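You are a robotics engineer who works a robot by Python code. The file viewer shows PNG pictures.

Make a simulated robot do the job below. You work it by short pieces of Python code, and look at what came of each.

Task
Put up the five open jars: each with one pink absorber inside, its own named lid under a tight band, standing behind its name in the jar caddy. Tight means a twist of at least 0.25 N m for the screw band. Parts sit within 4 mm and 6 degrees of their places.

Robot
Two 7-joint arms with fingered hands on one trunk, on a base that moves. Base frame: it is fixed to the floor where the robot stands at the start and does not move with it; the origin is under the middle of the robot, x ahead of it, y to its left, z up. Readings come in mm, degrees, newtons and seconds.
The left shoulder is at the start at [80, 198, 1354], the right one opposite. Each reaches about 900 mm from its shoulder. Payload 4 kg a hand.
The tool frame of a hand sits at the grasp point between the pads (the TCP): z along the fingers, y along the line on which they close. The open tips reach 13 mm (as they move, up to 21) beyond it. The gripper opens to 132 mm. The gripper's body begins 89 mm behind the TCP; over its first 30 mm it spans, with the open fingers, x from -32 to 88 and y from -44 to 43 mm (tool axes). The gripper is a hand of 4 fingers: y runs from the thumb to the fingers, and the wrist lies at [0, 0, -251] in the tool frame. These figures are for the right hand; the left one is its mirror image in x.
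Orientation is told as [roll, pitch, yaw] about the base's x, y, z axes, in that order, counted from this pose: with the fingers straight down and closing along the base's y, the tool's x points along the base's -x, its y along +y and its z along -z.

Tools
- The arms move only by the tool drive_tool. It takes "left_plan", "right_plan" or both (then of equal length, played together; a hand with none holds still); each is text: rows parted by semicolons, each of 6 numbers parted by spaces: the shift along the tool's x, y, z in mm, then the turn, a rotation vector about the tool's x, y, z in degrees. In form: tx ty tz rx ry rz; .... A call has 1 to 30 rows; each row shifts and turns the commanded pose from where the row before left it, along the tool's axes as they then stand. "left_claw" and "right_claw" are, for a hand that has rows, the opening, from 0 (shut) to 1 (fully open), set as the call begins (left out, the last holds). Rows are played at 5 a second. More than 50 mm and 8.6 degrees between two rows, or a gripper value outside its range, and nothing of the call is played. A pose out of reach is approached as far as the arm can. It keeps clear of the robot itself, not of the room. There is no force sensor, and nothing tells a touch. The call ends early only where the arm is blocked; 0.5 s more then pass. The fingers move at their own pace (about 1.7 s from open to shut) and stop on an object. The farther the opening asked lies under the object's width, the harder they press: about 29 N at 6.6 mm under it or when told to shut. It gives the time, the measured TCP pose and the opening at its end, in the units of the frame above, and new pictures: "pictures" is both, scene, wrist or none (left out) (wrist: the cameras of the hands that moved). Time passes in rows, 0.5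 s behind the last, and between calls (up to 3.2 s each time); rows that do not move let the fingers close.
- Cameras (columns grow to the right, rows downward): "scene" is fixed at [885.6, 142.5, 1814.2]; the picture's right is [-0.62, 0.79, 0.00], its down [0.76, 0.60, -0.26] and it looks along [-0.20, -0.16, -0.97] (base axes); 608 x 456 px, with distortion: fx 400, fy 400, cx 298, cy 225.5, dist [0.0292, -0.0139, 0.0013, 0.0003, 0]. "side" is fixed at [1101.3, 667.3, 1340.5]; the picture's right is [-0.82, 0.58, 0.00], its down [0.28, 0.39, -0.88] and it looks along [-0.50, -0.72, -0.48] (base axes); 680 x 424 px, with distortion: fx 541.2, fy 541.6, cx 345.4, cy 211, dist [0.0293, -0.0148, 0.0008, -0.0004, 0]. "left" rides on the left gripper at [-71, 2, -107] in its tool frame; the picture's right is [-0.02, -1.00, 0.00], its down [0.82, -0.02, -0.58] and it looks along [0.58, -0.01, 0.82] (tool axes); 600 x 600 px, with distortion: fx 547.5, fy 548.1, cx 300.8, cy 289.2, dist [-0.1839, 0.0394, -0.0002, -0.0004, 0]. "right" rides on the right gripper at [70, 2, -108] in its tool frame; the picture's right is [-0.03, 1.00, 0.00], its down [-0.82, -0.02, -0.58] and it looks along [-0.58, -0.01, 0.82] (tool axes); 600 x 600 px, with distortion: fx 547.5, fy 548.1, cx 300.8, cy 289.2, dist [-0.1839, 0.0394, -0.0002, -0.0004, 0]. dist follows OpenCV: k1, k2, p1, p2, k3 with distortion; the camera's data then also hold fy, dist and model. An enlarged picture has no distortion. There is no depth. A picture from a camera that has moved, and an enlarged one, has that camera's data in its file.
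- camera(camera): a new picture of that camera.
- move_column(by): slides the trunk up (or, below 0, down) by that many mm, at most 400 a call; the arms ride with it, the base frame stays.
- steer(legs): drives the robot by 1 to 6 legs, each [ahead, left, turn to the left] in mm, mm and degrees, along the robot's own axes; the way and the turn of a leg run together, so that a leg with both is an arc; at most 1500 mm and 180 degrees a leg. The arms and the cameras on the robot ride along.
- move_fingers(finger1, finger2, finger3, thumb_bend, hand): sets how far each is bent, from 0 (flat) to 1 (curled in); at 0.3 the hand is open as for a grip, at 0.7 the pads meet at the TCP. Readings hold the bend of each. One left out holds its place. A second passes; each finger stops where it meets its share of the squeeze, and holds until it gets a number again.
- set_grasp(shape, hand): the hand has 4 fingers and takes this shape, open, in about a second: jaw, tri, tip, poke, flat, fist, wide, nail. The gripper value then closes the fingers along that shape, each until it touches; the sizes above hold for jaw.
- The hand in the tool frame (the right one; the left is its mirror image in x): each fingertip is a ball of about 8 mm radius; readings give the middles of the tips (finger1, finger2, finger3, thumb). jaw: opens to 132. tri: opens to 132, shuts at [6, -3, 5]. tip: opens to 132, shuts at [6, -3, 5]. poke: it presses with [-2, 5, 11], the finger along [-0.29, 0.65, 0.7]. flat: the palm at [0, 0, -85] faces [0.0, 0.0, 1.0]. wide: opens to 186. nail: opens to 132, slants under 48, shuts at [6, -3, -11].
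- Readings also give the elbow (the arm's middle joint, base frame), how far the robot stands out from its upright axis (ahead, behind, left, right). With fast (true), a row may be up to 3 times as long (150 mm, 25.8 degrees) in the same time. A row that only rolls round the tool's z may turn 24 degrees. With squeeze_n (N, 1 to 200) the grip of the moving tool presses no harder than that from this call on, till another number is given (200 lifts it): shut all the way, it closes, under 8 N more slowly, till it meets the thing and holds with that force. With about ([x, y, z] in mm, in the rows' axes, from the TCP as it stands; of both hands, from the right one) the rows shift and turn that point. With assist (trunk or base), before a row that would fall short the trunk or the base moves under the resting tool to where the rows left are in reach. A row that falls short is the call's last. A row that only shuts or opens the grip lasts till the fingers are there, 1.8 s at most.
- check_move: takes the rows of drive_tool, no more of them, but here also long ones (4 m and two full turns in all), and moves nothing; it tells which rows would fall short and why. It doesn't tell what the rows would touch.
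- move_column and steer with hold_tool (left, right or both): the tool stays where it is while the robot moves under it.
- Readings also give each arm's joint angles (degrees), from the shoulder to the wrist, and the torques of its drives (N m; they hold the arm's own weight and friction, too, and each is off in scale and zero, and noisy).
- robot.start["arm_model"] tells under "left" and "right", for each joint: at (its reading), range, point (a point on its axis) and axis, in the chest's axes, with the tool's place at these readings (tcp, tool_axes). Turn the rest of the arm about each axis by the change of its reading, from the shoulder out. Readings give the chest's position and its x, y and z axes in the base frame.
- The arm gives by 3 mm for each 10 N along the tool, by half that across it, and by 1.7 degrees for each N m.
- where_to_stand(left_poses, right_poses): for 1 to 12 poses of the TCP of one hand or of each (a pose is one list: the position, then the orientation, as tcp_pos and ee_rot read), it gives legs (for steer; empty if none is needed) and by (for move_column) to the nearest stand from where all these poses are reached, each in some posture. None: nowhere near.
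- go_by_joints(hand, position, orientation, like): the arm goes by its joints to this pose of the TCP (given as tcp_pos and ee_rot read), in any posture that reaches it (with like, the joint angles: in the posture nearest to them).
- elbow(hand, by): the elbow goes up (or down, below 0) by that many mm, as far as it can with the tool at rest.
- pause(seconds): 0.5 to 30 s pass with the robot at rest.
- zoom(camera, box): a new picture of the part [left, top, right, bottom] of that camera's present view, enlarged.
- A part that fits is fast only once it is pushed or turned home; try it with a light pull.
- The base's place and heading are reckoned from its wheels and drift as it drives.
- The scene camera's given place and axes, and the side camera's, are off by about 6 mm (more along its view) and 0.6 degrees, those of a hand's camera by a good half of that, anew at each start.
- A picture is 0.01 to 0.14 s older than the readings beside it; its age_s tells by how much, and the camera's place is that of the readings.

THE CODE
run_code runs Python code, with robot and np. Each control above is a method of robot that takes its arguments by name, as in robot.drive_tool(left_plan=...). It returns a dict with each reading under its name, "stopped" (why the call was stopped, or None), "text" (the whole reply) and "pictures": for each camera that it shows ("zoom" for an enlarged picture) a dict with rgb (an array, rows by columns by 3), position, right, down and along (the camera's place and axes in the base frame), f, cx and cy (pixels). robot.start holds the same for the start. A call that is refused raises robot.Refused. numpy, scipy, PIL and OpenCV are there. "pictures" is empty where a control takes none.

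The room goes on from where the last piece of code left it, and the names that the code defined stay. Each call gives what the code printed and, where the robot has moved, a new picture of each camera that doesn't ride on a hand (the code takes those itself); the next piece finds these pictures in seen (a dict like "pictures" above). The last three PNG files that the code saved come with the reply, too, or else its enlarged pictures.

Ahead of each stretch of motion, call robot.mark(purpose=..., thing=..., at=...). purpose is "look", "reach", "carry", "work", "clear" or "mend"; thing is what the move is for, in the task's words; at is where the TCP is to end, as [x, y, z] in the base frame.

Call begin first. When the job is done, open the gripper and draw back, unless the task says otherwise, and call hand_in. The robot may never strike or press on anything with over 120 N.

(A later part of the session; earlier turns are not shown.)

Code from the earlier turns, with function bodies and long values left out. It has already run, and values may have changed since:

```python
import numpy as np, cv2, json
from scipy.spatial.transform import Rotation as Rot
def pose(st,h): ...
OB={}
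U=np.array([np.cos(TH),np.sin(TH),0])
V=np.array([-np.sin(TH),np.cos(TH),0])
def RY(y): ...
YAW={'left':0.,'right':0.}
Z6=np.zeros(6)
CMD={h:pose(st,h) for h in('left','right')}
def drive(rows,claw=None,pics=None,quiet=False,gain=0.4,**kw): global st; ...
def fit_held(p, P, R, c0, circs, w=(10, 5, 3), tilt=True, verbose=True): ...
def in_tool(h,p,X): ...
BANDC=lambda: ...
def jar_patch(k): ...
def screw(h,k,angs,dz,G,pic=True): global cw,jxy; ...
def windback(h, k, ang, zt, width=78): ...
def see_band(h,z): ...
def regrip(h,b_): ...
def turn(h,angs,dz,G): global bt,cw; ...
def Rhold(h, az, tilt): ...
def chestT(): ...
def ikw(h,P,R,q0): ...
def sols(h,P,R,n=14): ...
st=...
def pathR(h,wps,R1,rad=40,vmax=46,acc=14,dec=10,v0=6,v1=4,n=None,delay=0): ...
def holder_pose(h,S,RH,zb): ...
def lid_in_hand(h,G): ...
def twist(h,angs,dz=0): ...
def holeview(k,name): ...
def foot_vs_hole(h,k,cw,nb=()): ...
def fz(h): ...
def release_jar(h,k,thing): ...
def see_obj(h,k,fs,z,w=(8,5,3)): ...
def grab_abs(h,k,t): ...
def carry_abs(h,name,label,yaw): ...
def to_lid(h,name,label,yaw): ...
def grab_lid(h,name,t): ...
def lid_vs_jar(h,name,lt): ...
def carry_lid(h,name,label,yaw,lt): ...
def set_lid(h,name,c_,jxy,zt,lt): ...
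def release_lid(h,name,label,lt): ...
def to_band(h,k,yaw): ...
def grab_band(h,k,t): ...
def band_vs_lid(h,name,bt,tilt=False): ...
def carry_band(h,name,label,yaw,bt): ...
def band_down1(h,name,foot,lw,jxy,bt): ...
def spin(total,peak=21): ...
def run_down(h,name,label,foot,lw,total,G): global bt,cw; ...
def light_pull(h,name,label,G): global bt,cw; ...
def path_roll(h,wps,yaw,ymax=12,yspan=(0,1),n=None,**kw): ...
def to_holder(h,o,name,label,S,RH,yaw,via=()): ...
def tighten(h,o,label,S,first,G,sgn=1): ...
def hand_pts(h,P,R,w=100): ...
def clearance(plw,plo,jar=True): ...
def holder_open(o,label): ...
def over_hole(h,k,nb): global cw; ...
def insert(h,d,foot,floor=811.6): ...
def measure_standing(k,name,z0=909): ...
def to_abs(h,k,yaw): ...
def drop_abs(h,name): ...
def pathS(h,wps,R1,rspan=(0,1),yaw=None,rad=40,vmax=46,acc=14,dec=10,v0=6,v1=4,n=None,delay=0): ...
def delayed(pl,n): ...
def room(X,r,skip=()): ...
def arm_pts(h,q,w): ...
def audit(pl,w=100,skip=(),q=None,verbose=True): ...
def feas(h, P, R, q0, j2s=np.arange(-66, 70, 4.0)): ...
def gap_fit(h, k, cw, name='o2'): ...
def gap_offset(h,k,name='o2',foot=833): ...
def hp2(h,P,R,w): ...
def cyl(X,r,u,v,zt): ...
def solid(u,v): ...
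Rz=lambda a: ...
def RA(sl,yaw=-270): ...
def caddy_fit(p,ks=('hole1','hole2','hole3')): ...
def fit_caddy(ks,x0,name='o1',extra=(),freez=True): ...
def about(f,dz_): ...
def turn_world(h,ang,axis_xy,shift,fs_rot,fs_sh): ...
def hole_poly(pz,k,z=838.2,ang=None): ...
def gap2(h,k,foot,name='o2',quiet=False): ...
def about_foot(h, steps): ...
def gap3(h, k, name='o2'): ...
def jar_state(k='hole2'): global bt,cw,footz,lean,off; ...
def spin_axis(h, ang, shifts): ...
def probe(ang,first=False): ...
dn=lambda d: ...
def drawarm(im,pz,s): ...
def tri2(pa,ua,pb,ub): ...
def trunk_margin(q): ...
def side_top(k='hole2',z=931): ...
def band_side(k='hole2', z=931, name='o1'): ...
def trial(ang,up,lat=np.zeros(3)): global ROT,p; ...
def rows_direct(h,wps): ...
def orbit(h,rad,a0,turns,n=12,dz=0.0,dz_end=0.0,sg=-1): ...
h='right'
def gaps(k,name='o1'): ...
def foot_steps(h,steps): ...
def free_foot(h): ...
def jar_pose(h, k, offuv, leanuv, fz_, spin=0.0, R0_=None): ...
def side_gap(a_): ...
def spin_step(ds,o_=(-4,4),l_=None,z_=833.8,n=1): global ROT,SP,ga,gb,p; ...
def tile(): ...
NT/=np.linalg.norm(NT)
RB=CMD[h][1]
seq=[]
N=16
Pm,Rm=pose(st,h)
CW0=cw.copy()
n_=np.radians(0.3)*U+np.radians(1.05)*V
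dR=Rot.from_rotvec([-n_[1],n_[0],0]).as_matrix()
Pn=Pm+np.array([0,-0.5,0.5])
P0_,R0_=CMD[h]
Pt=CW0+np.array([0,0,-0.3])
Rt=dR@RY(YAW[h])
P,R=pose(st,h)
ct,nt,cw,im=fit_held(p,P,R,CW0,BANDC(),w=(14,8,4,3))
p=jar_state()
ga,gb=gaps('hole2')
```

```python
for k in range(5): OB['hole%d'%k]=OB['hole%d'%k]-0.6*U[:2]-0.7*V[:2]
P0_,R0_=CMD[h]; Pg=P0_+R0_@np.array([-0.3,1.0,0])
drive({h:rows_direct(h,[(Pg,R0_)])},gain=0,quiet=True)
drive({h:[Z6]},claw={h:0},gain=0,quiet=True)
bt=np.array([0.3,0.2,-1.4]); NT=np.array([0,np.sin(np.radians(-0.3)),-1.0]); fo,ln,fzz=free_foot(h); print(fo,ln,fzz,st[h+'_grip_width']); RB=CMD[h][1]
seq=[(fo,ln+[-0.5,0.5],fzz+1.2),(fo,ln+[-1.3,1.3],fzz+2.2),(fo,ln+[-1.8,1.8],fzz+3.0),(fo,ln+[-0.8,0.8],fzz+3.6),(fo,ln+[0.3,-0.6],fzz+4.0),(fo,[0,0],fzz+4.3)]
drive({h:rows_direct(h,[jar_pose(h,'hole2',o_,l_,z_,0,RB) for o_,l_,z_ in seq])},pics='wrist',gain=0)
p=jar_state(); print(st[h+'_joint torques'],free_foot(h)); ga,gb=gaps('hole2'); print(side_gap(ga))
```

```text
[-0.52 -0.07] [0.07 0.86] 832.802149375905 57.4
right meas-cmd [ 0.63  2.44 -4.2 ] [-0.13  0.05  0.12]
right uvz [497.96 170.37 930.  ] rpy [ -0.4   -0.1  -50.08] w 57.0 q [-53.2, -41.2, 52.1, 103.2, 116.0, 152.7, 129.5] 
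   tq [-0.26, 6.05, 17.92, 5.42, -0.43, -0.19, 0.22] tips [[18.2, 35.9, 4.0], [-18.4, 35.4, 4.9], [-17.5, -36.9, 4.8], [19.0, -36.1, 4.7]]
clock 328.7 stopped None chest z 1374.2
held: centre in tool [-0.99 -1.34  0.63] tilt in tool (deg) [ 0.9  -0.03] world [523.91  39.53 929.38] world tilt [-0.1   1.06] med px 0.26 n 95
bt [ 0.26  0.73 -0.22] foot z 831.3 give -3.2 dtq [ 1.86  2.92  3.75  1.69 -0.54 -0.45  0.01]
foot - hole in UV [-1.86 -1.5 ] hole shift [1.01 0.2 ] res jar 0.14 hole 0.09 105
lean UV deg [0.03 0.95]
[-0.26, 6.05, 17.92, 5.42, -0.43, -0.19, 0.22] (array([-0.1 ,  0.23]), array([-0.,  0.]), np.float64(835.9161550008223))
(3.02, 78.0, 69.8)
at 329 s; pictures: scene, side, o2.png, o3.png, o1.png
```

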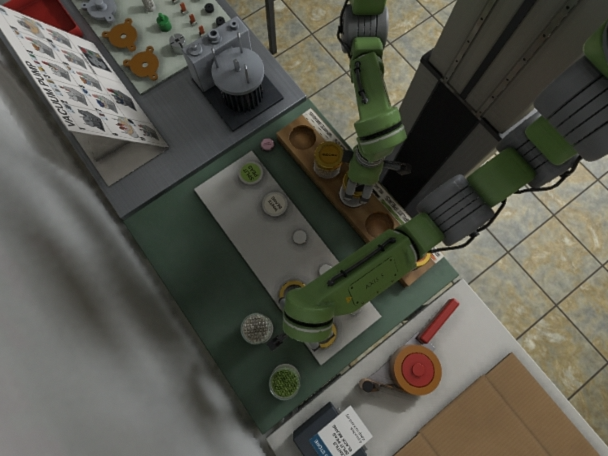

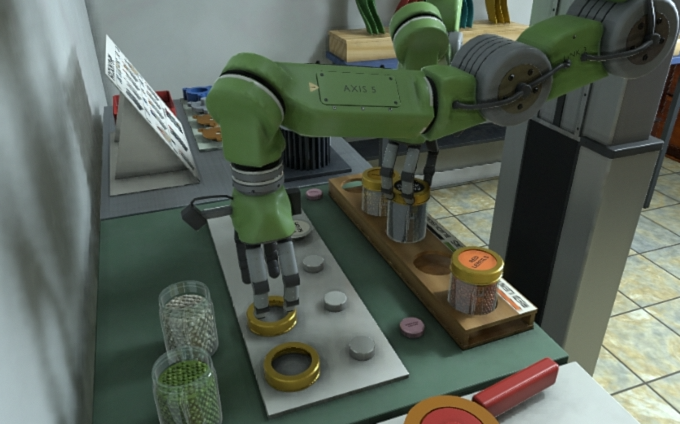

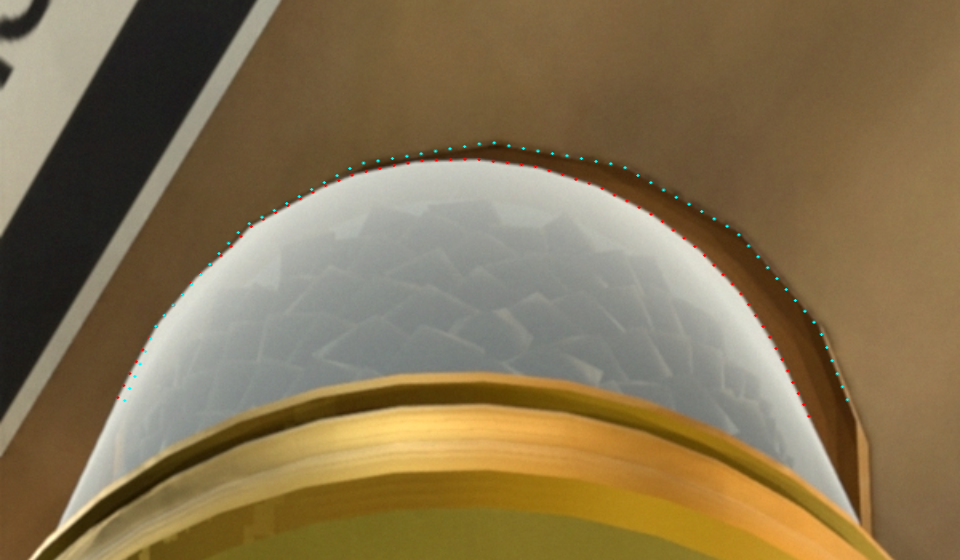

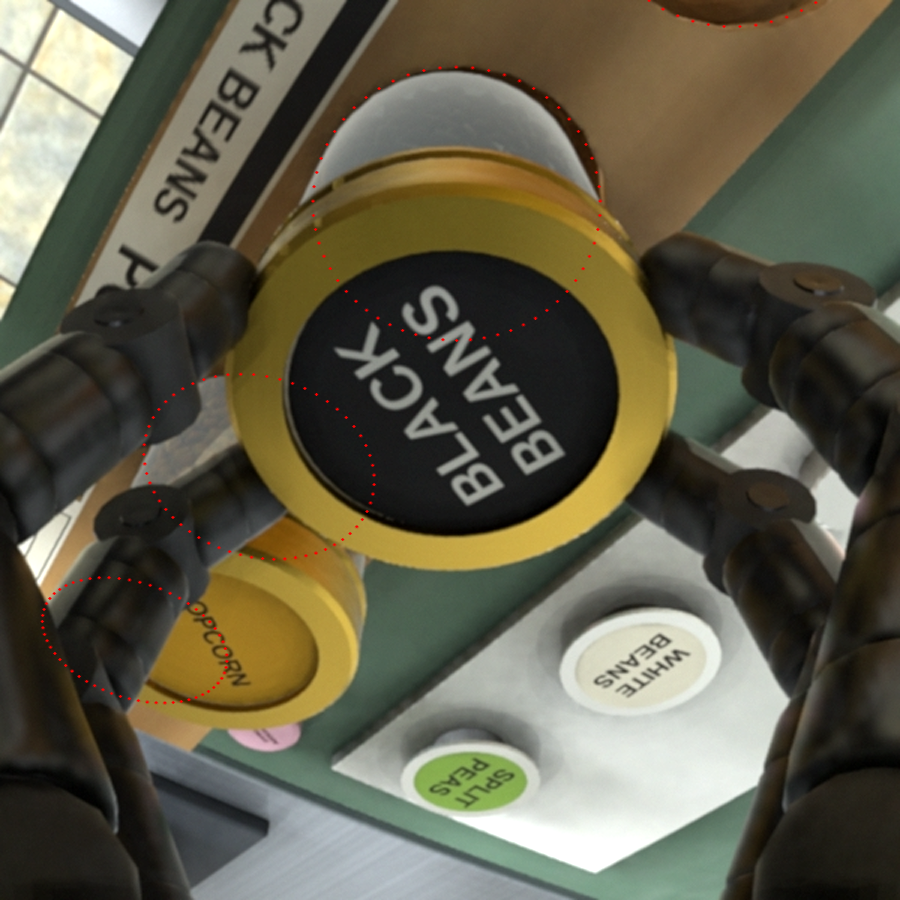

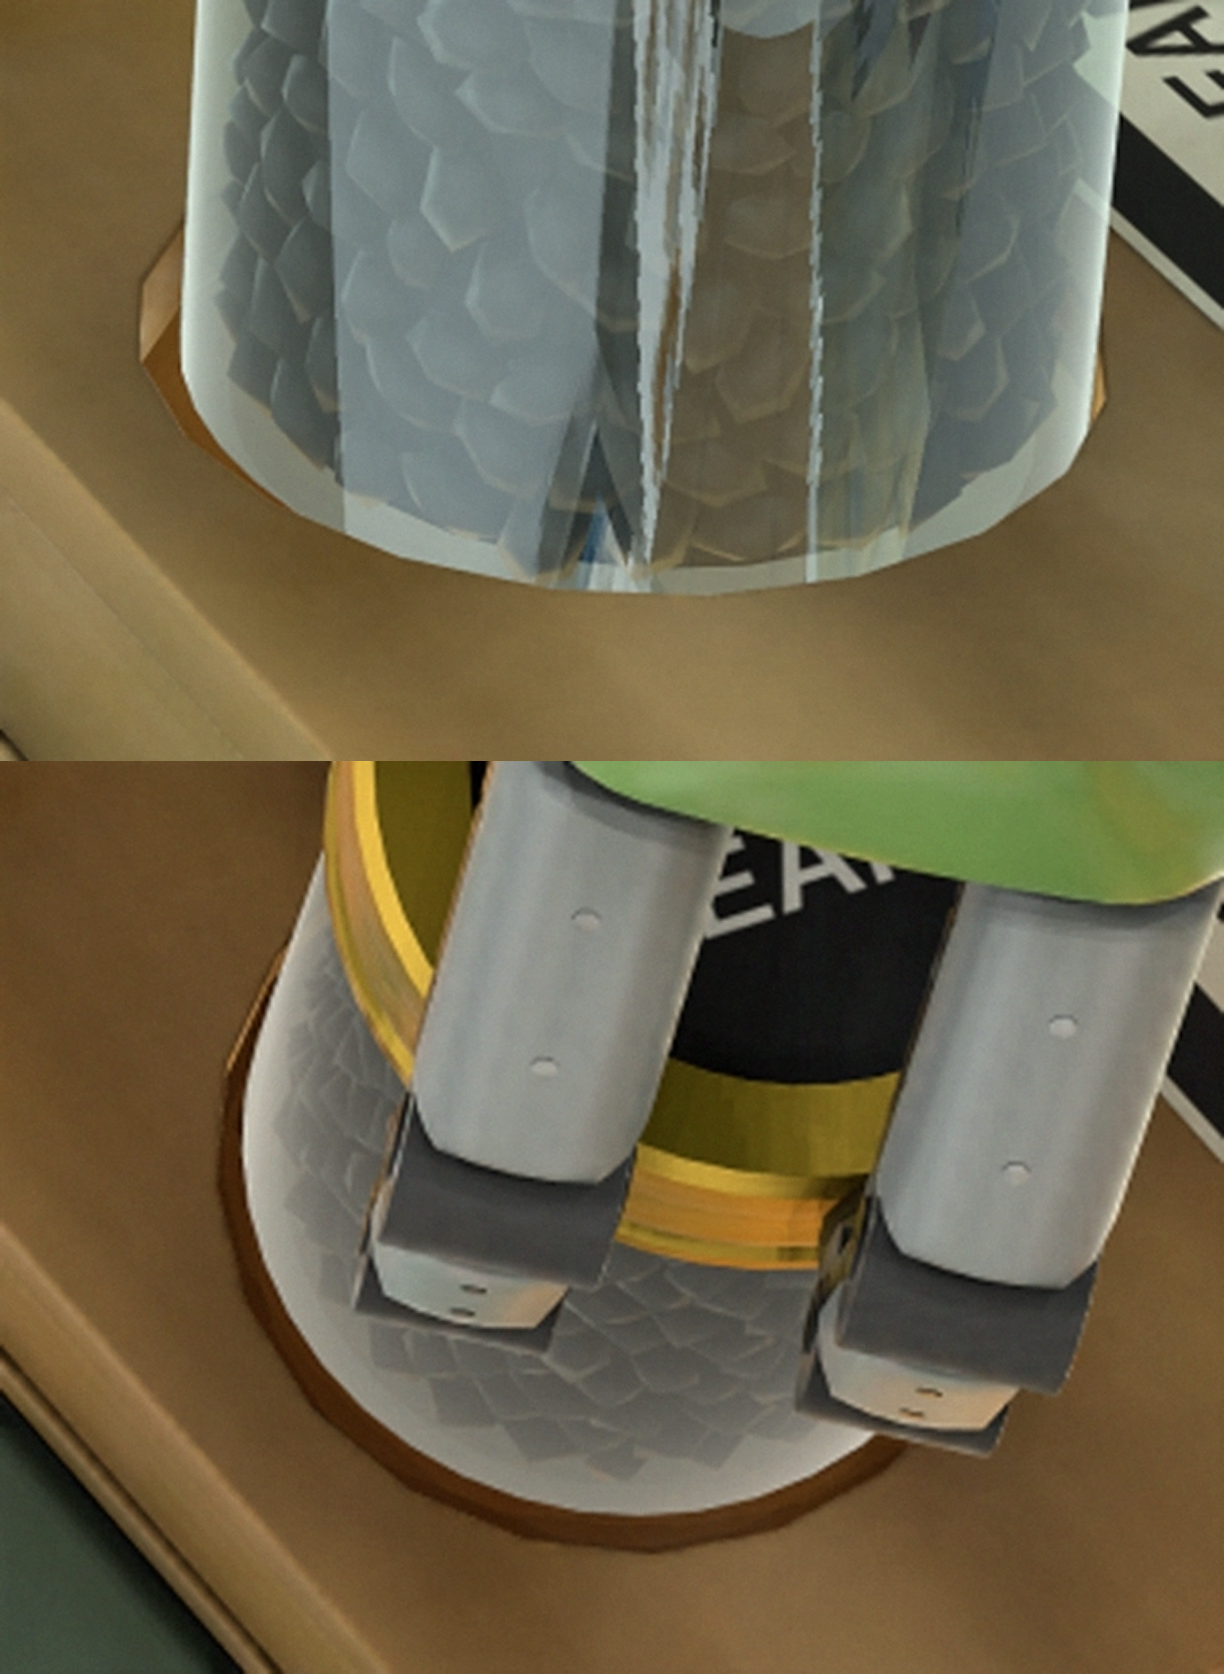

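```python
fo,ln,fzz=free_foot(h); RB=CMD[h][1]; o_=np.array([-0.9,-0.4])
seq=[(o_,[-1.2,2.2],fzz-0.8),(o_+[0.6,-0.6],[-2.4,3.4],fzz-1.0),(o_+[1.4,-1.4],[-3.4,4.4],fzz-1.0),(o_+[1.4,-1.4],[-3.4,4.4],fzz-0.6)]+[(o_+[1.4,-1.4],[-3.4,4.4],fzz-0.3)]*4
drive({h:rows_direct(h,[jar_pose(h,'hole2',a_,l_,z_,0,RB) for a_,l_,z_ in seq])},pics='wrist',gain=0)
p=jar_state(); print(st[h+'_joint torques'],free_foot(h)); ga,gb=gaps('hole2'); print(side_gap(ga))
```

```text
right meas-cmd [-0.19  0.81 -0.97] [ 0.17 -0.26 -0.16]
right uvz [492.36 174.1  932.5 ] rpy [ -0.2   -5.5  -50.38] w 57.0 q [-59.9, -41.6, 55.4, 99.6, 108.1, 155.3, 132.0] 
   tq [-1.33, 4.18, 14.5, 3.57, -0.19, 0.07, 0.19] tips [[18.2, 35.9, 4.0], [-18.4, 35.4, 4.9], [-17.5, -36.9, 4.8], [19.0, -36.1, 4.7]]
clock 330.7 stopped None chest z 1374.3
held: centre in tool [-0.37 -0.46 -0.34] tilt in tool (deg) [-0.21  0.08] world [519.93  45.51 932.88] world tilt [-2.   4.9] med px 0.33 n 97
bt [ 0.16  0.69 -0.8 ] foot z 834.6 give 0.0 dtq [ 0.79  1.05  0.33 -0.16 -0.3  -0.19 -0.02]
foot - hole in UV [-1.65 -2.46] hole shift [0.55 0.35] res jar 0.06 hole 0.03 107
lean UV deg [-3.04  4.38]
[-1.33, 4.18, 14.5, 3.57, -0.19, 0.07, 0.19] (array([ 0.19, -1.46]), array([-3.38,  4.38]), np.float64(836.1795982807894))
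(1.83, 78.4, 70.12)
at 331 s; pictures: scene, side, o2.png, o3.png, o1.png
```

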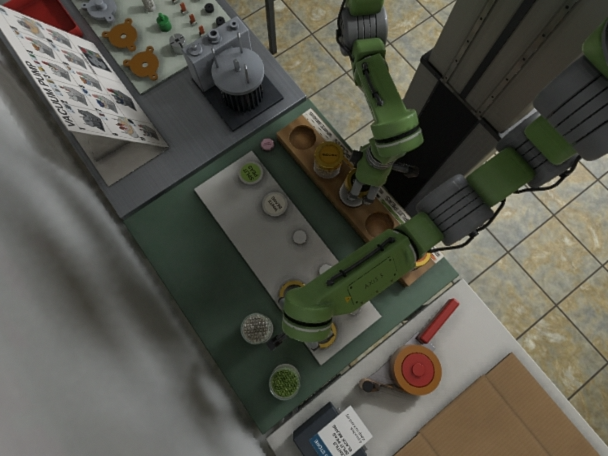

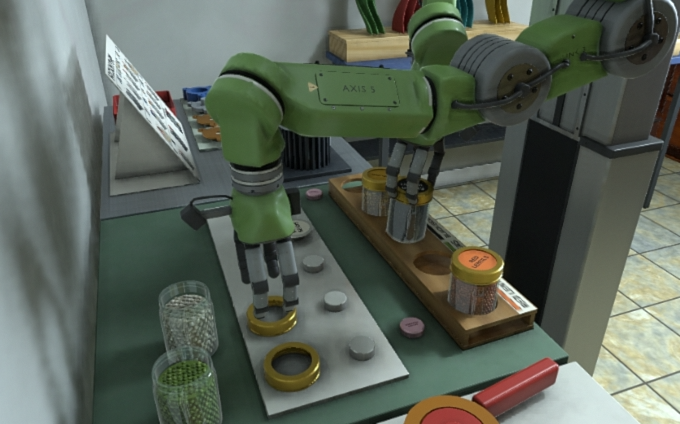

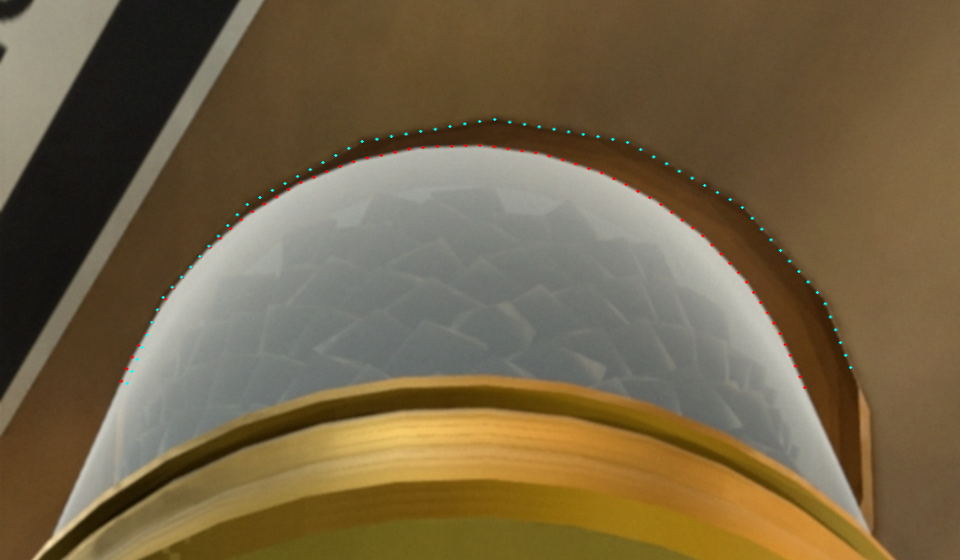

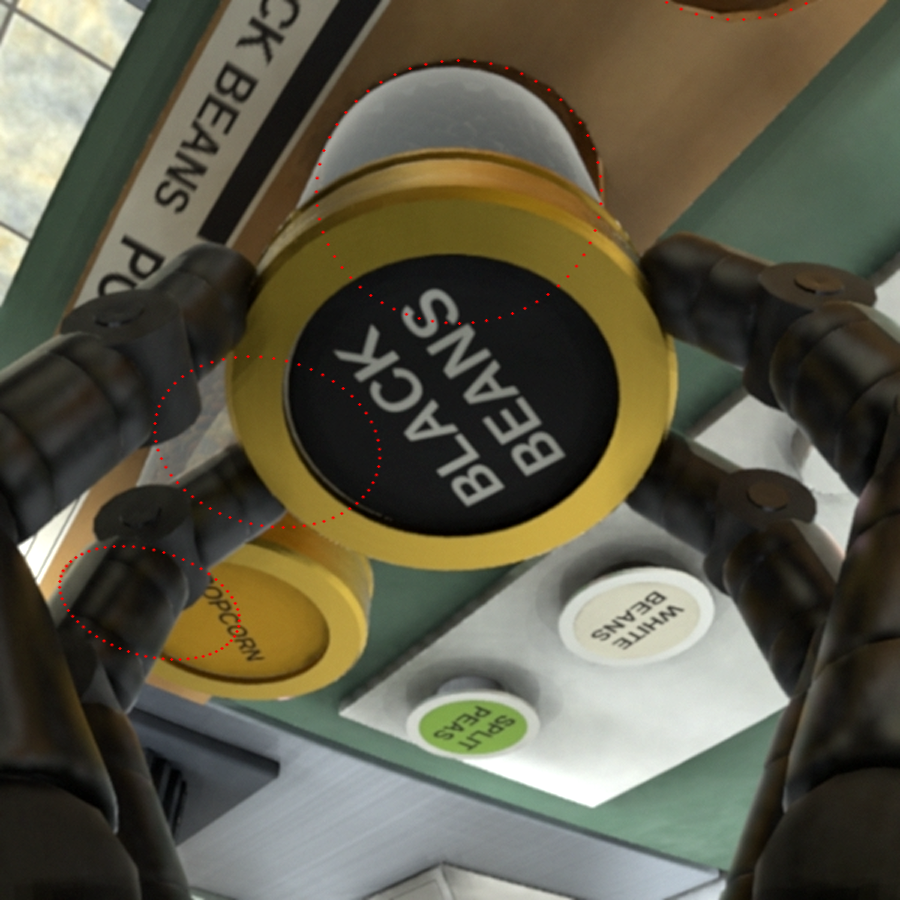

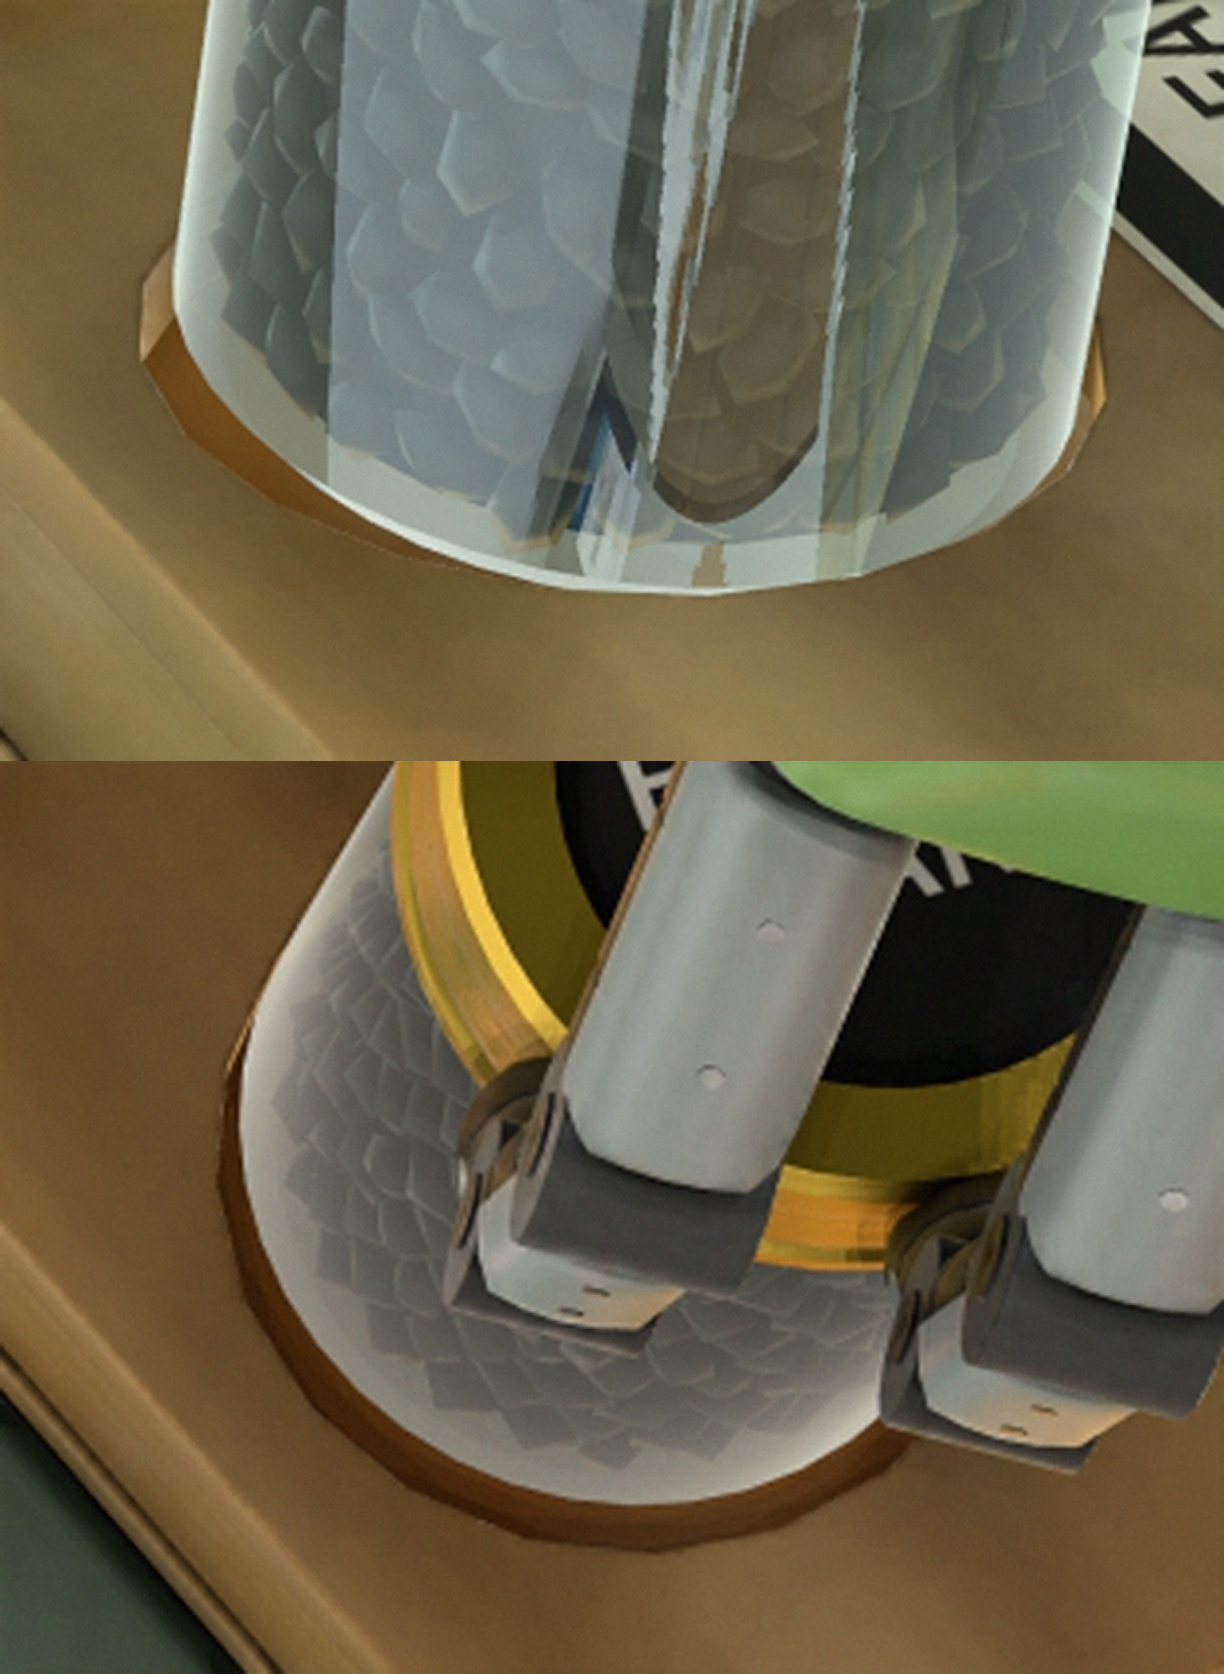

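```python
NT=np.array([np.sin(np.radians(-0.1)),0,-1.0]); fo,ln,fzz=free_foot(h); RB=CMD[h][1]; print(fo,ln,fzz)
TG=np.array([0.0,-2.0])
seq=[(fo,ln*0.8,838.0),(0.5*(fo+TG),ln*0.45,839.3),(TG,ln*0.1,839.0),(TG,[0,0],838.0)]
drive({h:rows_direct(h,[jar_pose(h,'hole2',a_,l_,z_,0,RB) for a_,l_,z_ in seq])},pics='wrist',gain=0)
p=jar_state(); print(st[h+'_joint torques'],free_foot(h)); ga,gb=gaps('hole2'); print(side_gap(ga))
```

```text
[-0.29 -1.65] [-3.09  4.5 ] 836.1681566236534
right meas-cmd [-0.01  0.42 -0.  ] [-0.08 -0.04 -0.27]
right uvz [497.92 166.13 935.7 ] rpy [  0.    -0.2  -50.48] w 57.0 q [-53.2, -41.9, 53.0, 103.9, 114.7, 153.7, 128.7] 
   tq [-1.58, 4.36, 12.91, 4.04, -0.07, 0.07, 0.23] tips [[18.2, 35.9, 4.0], [-18.4, 35.4, 4.9], [-17.5, -36.9, 4.8], [19.0, -36.1, 4.7]]
clock 332.0 stopped None chest z 1374.3
held: centre in tool [ 1.14  0.84 -1.38] tilt in tool (deg) [-0.11 -0.06] world [523.87  38.29 937.07] world tilt [-0.09  0.05] med px 0.22 n 95
bt [ 0.25  0.66 -0.95] foot z 838.4 give 1.0 dtq [ 0.54  1.23 -1.26  0.31 -0.18 -0.19  0.02]
foot - hole in UV [-1.25 -2.9 ] hole shift [1.08 1.58] res jar 0.06 hole 0.02 125
lean UV deg [-0.01  0.21]
[-1.58, 4.36, 12.91, 4.04, -0.07, 0.07, 0.23] (array([-0.07, -1.96]), array([-0.  ,  0.01]), np.float64(838.1479256089297))
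(1.32, 78.2, 69.68)
at 332 s; pictures: scene, side, o2.png, o3.png, o1.png
```

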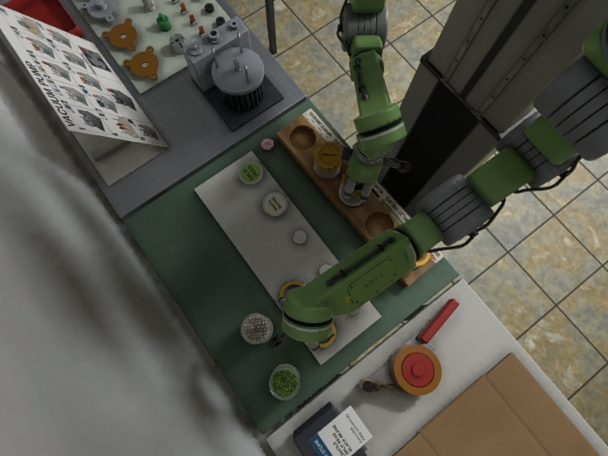

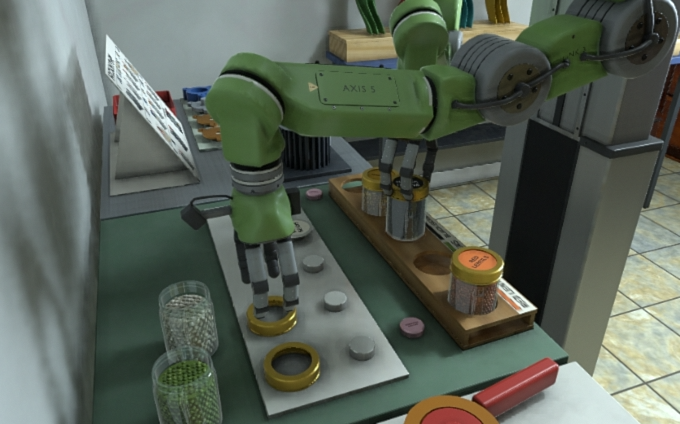

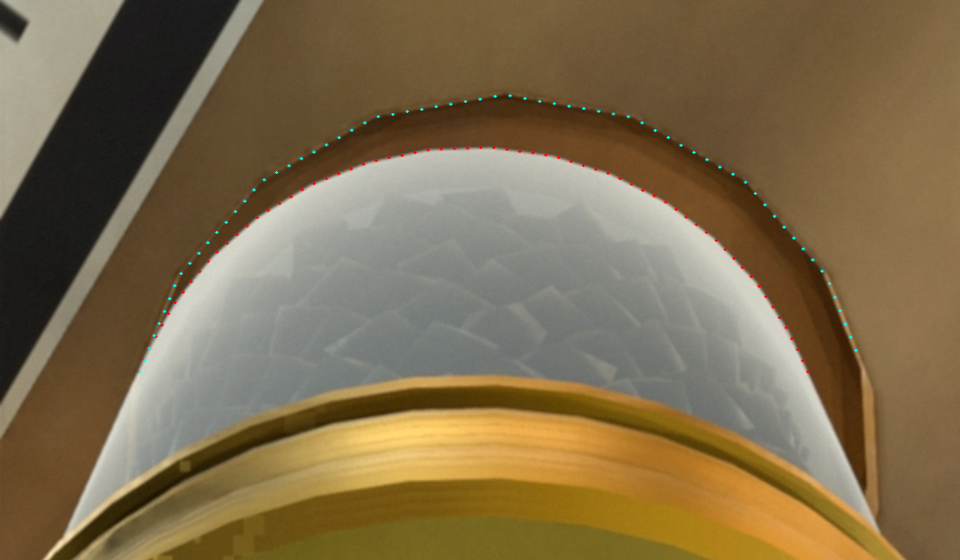

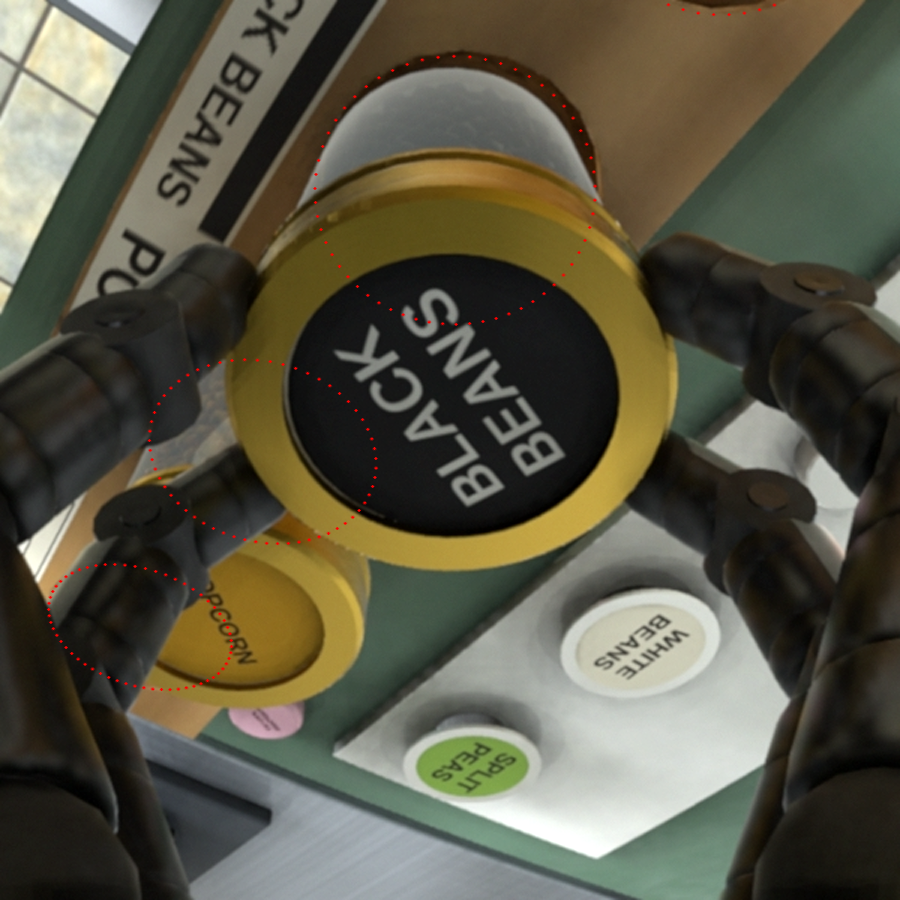

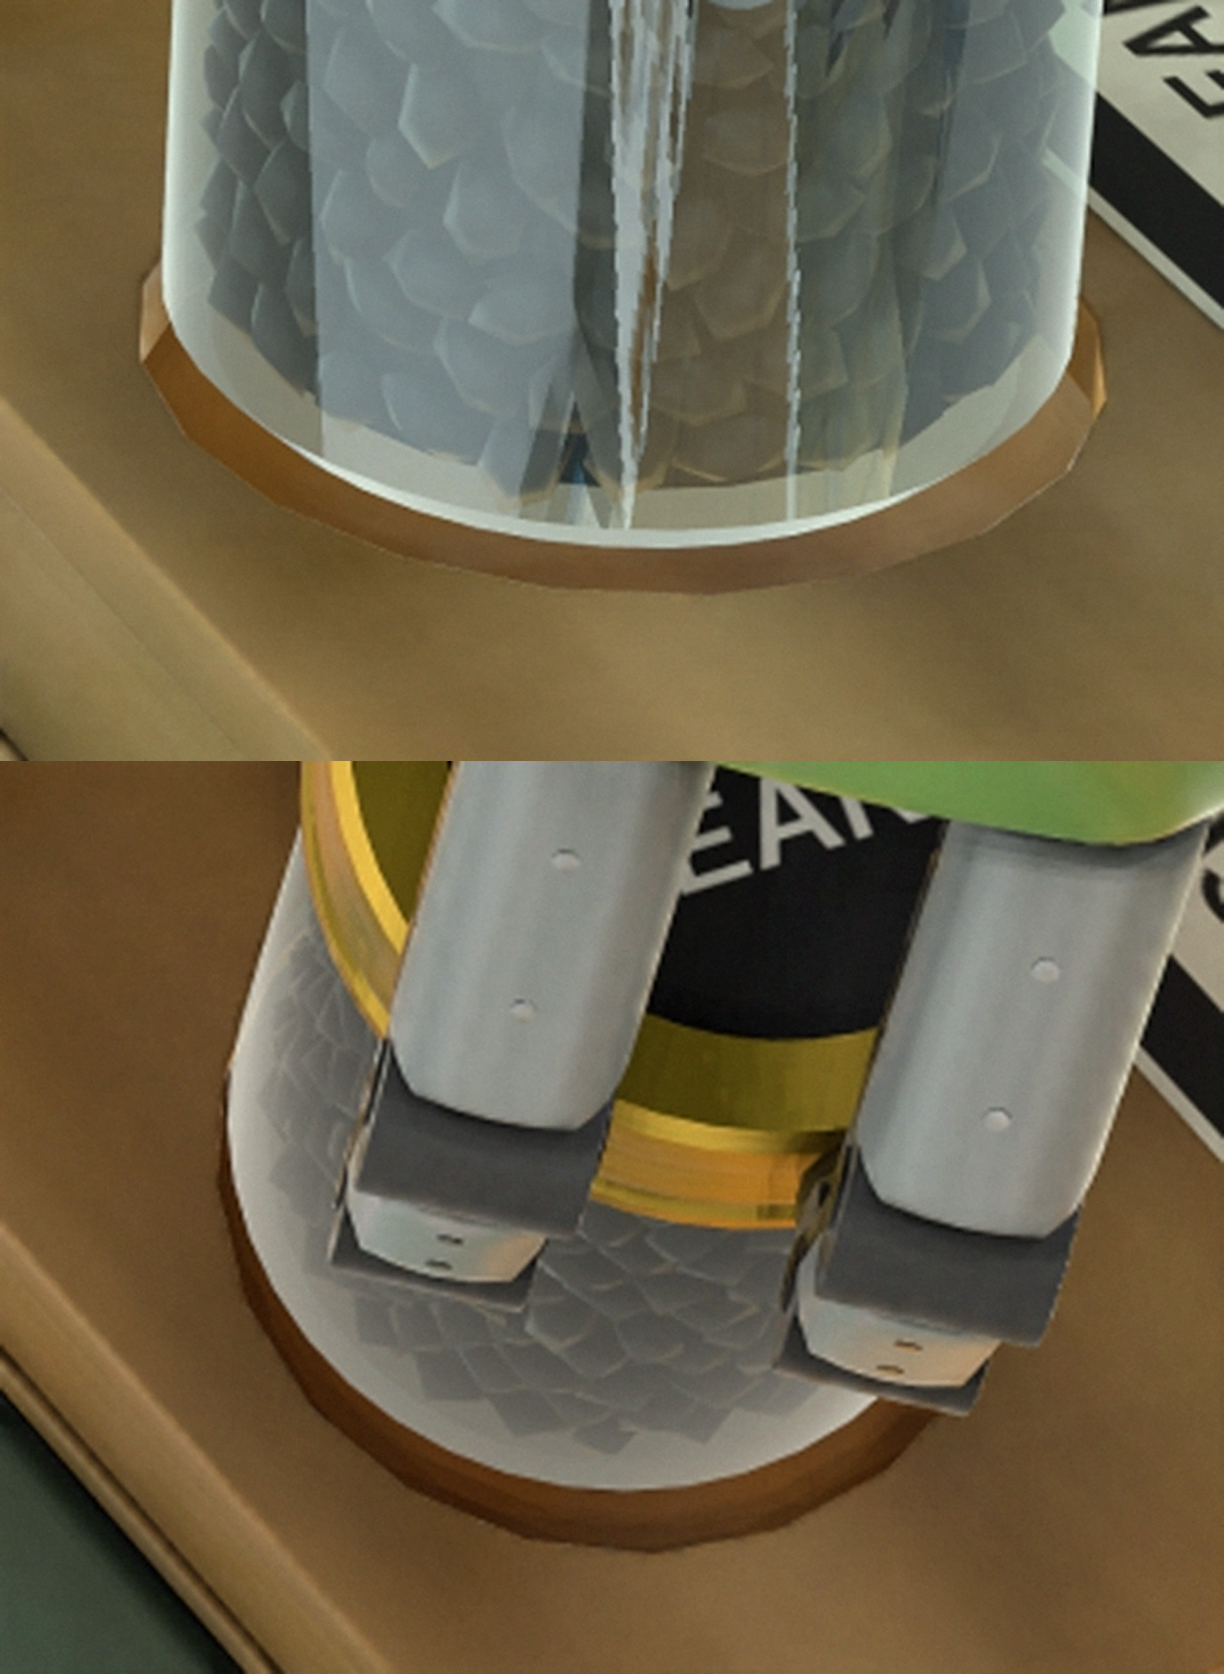

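```python
for k in range(5): OB['hole%d'%k]=OB['hole%d'%k]+0.8*U[:2]+0.9*V[:2]
fo,ln,fzz=free_foot(h); RB=CMD[h][1]; o1=fo+np.array([1.0,0.4])
seq=[(o1,ln,fzz-1.0),(o1,ln,fzz-4),(o1,ln,fzz-7),(o1,ln,fzz-9.5)]
drive({h:rows_direct(h,[jar_pose(h,'hole2',a_,l_,z_,0,RB) for a_,l_,z_ in seq])},pics='wrist',gain=0)
p=jar_state(); print(st[h+'_joint torques'],free_foot(h)); ga,gb=gaps('hole2'); print(side_gap(ga))
```

```text
right meas-cmd [-1.67  1.88  4.6 ] [ 0.28  0.13 -0.17]
right uvz [496.94 167.53 930.8 ] rpy [  0.     0.2  -50.38] w 57.2 q [-52.7, -40.6, 50.7, 104.4, 116.4, 152.3, 129.6] 
   tq [-1.12, 1.58, 8.4, 1.67, -0.49, -0.13, 0.19] tips [[18.2, 35.9, 4.0], [-18.4, 35.4, 4.9], [-17.5, -36.9, 4.8], [18.8, -36.8, 5.1]]
clock 333.3 stopped None chest z 1374.4
held: centre in tool [-0.81  0.45 -0.67] tilt in tool (deg) [-0.09 -0.07] world [523.75  37.96 931.47] world tilt [ 0.06 -0.29] med px 0.22 n 96
bt [ 0.16  0.61 -1.27] foot z 833.3 give 5.6 dtq [ 1.   -1.55 -5.77 -2.06 -0.6  -0.39 -0.02]
foot - hole in UV [-1.6  -1.01] hole shift [-0.68 -0.41] res jar 0.08 hole 0.12 108
lean UV deg [ 0.44 -0.26]
[-1.12, 1.58, 8.4, 1.67, -0.49, -0.13, 0.19] (array([ 0.14, -2.56]), array([-0.  ,  0.01]), np.float64(828.9702666494684))
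(2.82, 80.8, 69.55)
at 333 s; pictures: scene, side, o2.png, o3.png, o1.png
```

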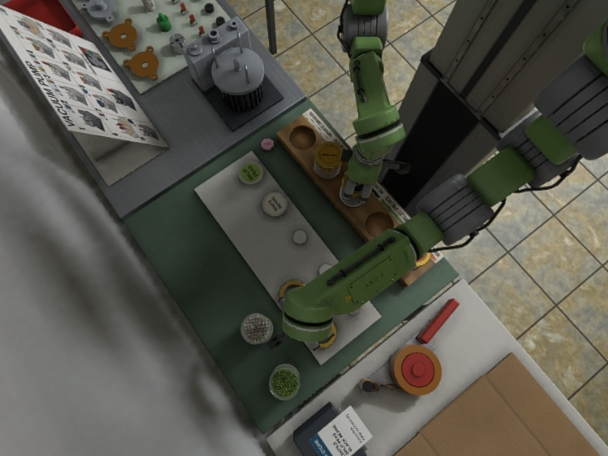

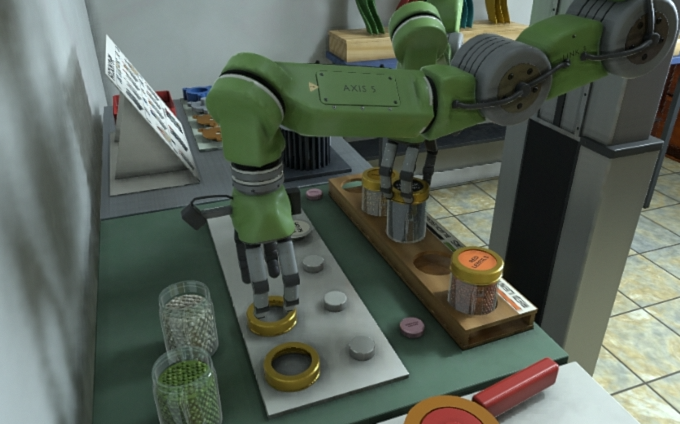

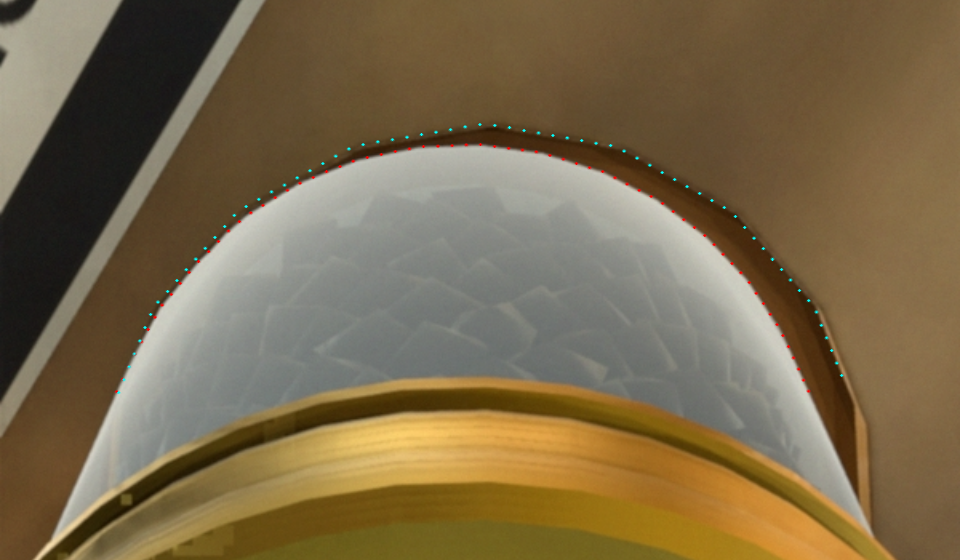

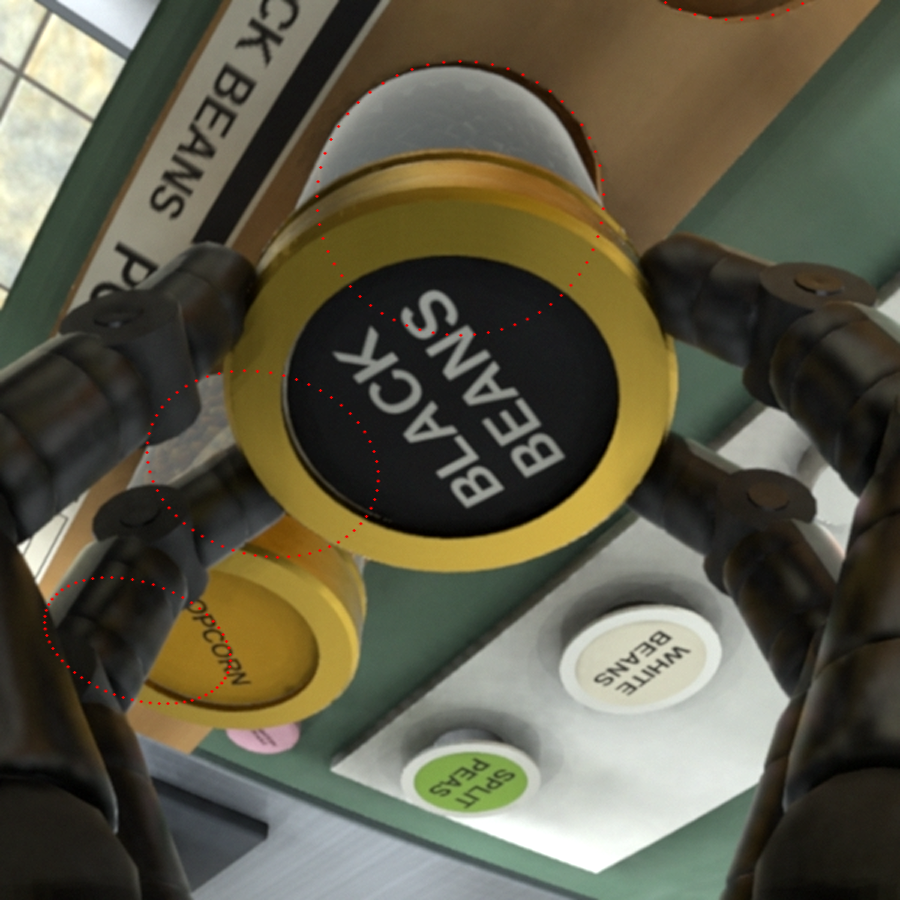

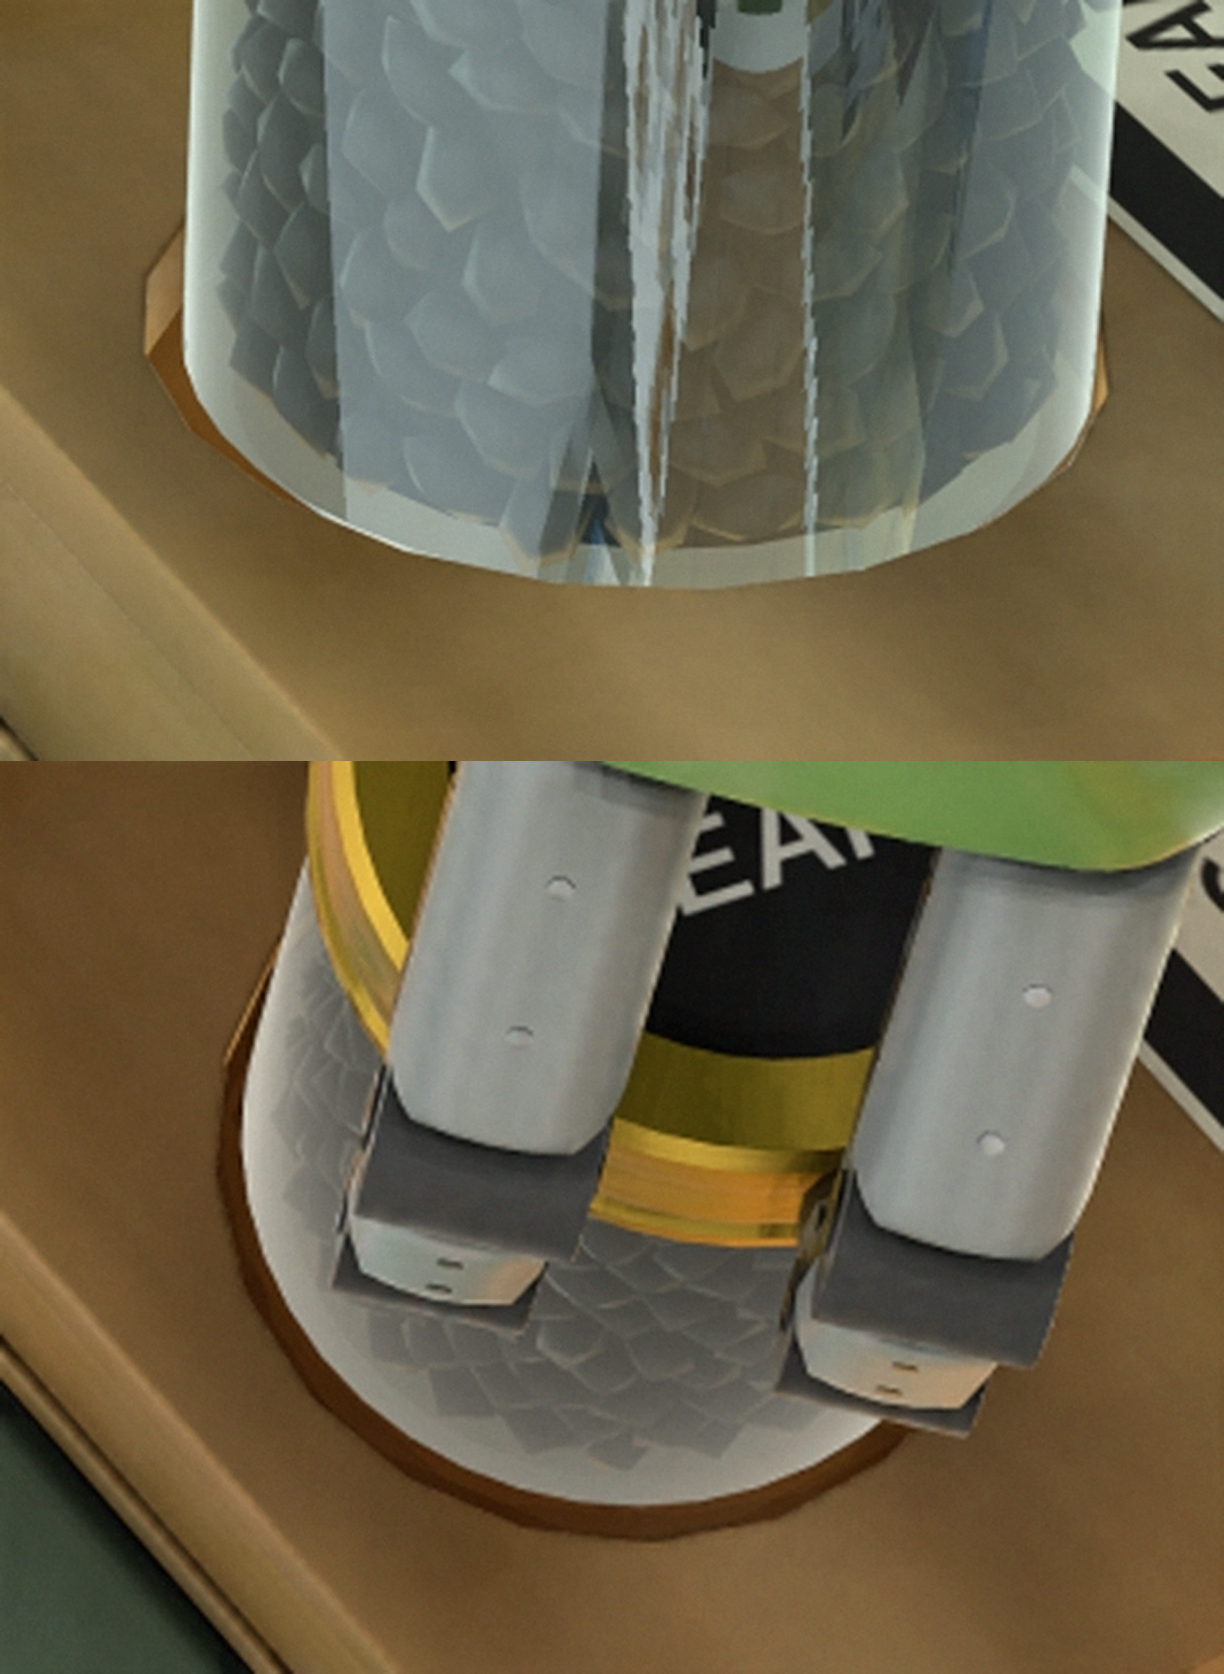

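```python
for k in range(5): OB['hole%d'%k]=OB['hole%d'%k]-0.7*U[:2]-0.55*V[:2]
fo,ln,fzz=free_foot(h); RB=CMD[h][1]; o_=np.array([-1.2,-1.0])
seq=[(o_,[0,0],833.0),(o_,[-1.0,1.0],835.5),(o_,[-1.8,1.8],836.8),(o_,[-0.8,0.8],837.5),(o_,[0,0],839.0)]
drive({h:rows_direct(h,[jar_pose(h,'hole2',a_,l_,z_,0,RB) for a_,l_,z_ in seq])},gain=0)
print('give',fz(h)); assert fz(h)>-2.2
```

```text
right meas-cmd [-0.85  0.6   0.57] [-0.04  0.31 -0.07]
right uvz [496.01 167.5  936.8 ] rpy [ -0.3    0.   -50.28] w 57.2 q [-53.2, -43.9, 56.3, 101.6, 116.7, 151.7, 130.5] 
   tq [-1.27, 4.26, 13.88, 4.02, -0.03, 0.21, 0.15] tips [[18.2, 35.9, 4.0], [-18.4, 35.4, 4.9], [-17.5, -36.9, 4.8], [18.8, -36.8, 5.1]]
clock 335.1 stopped None chest z 1374.9
give 0.5715370628390701
at 335 s; pictures: scene, side
```

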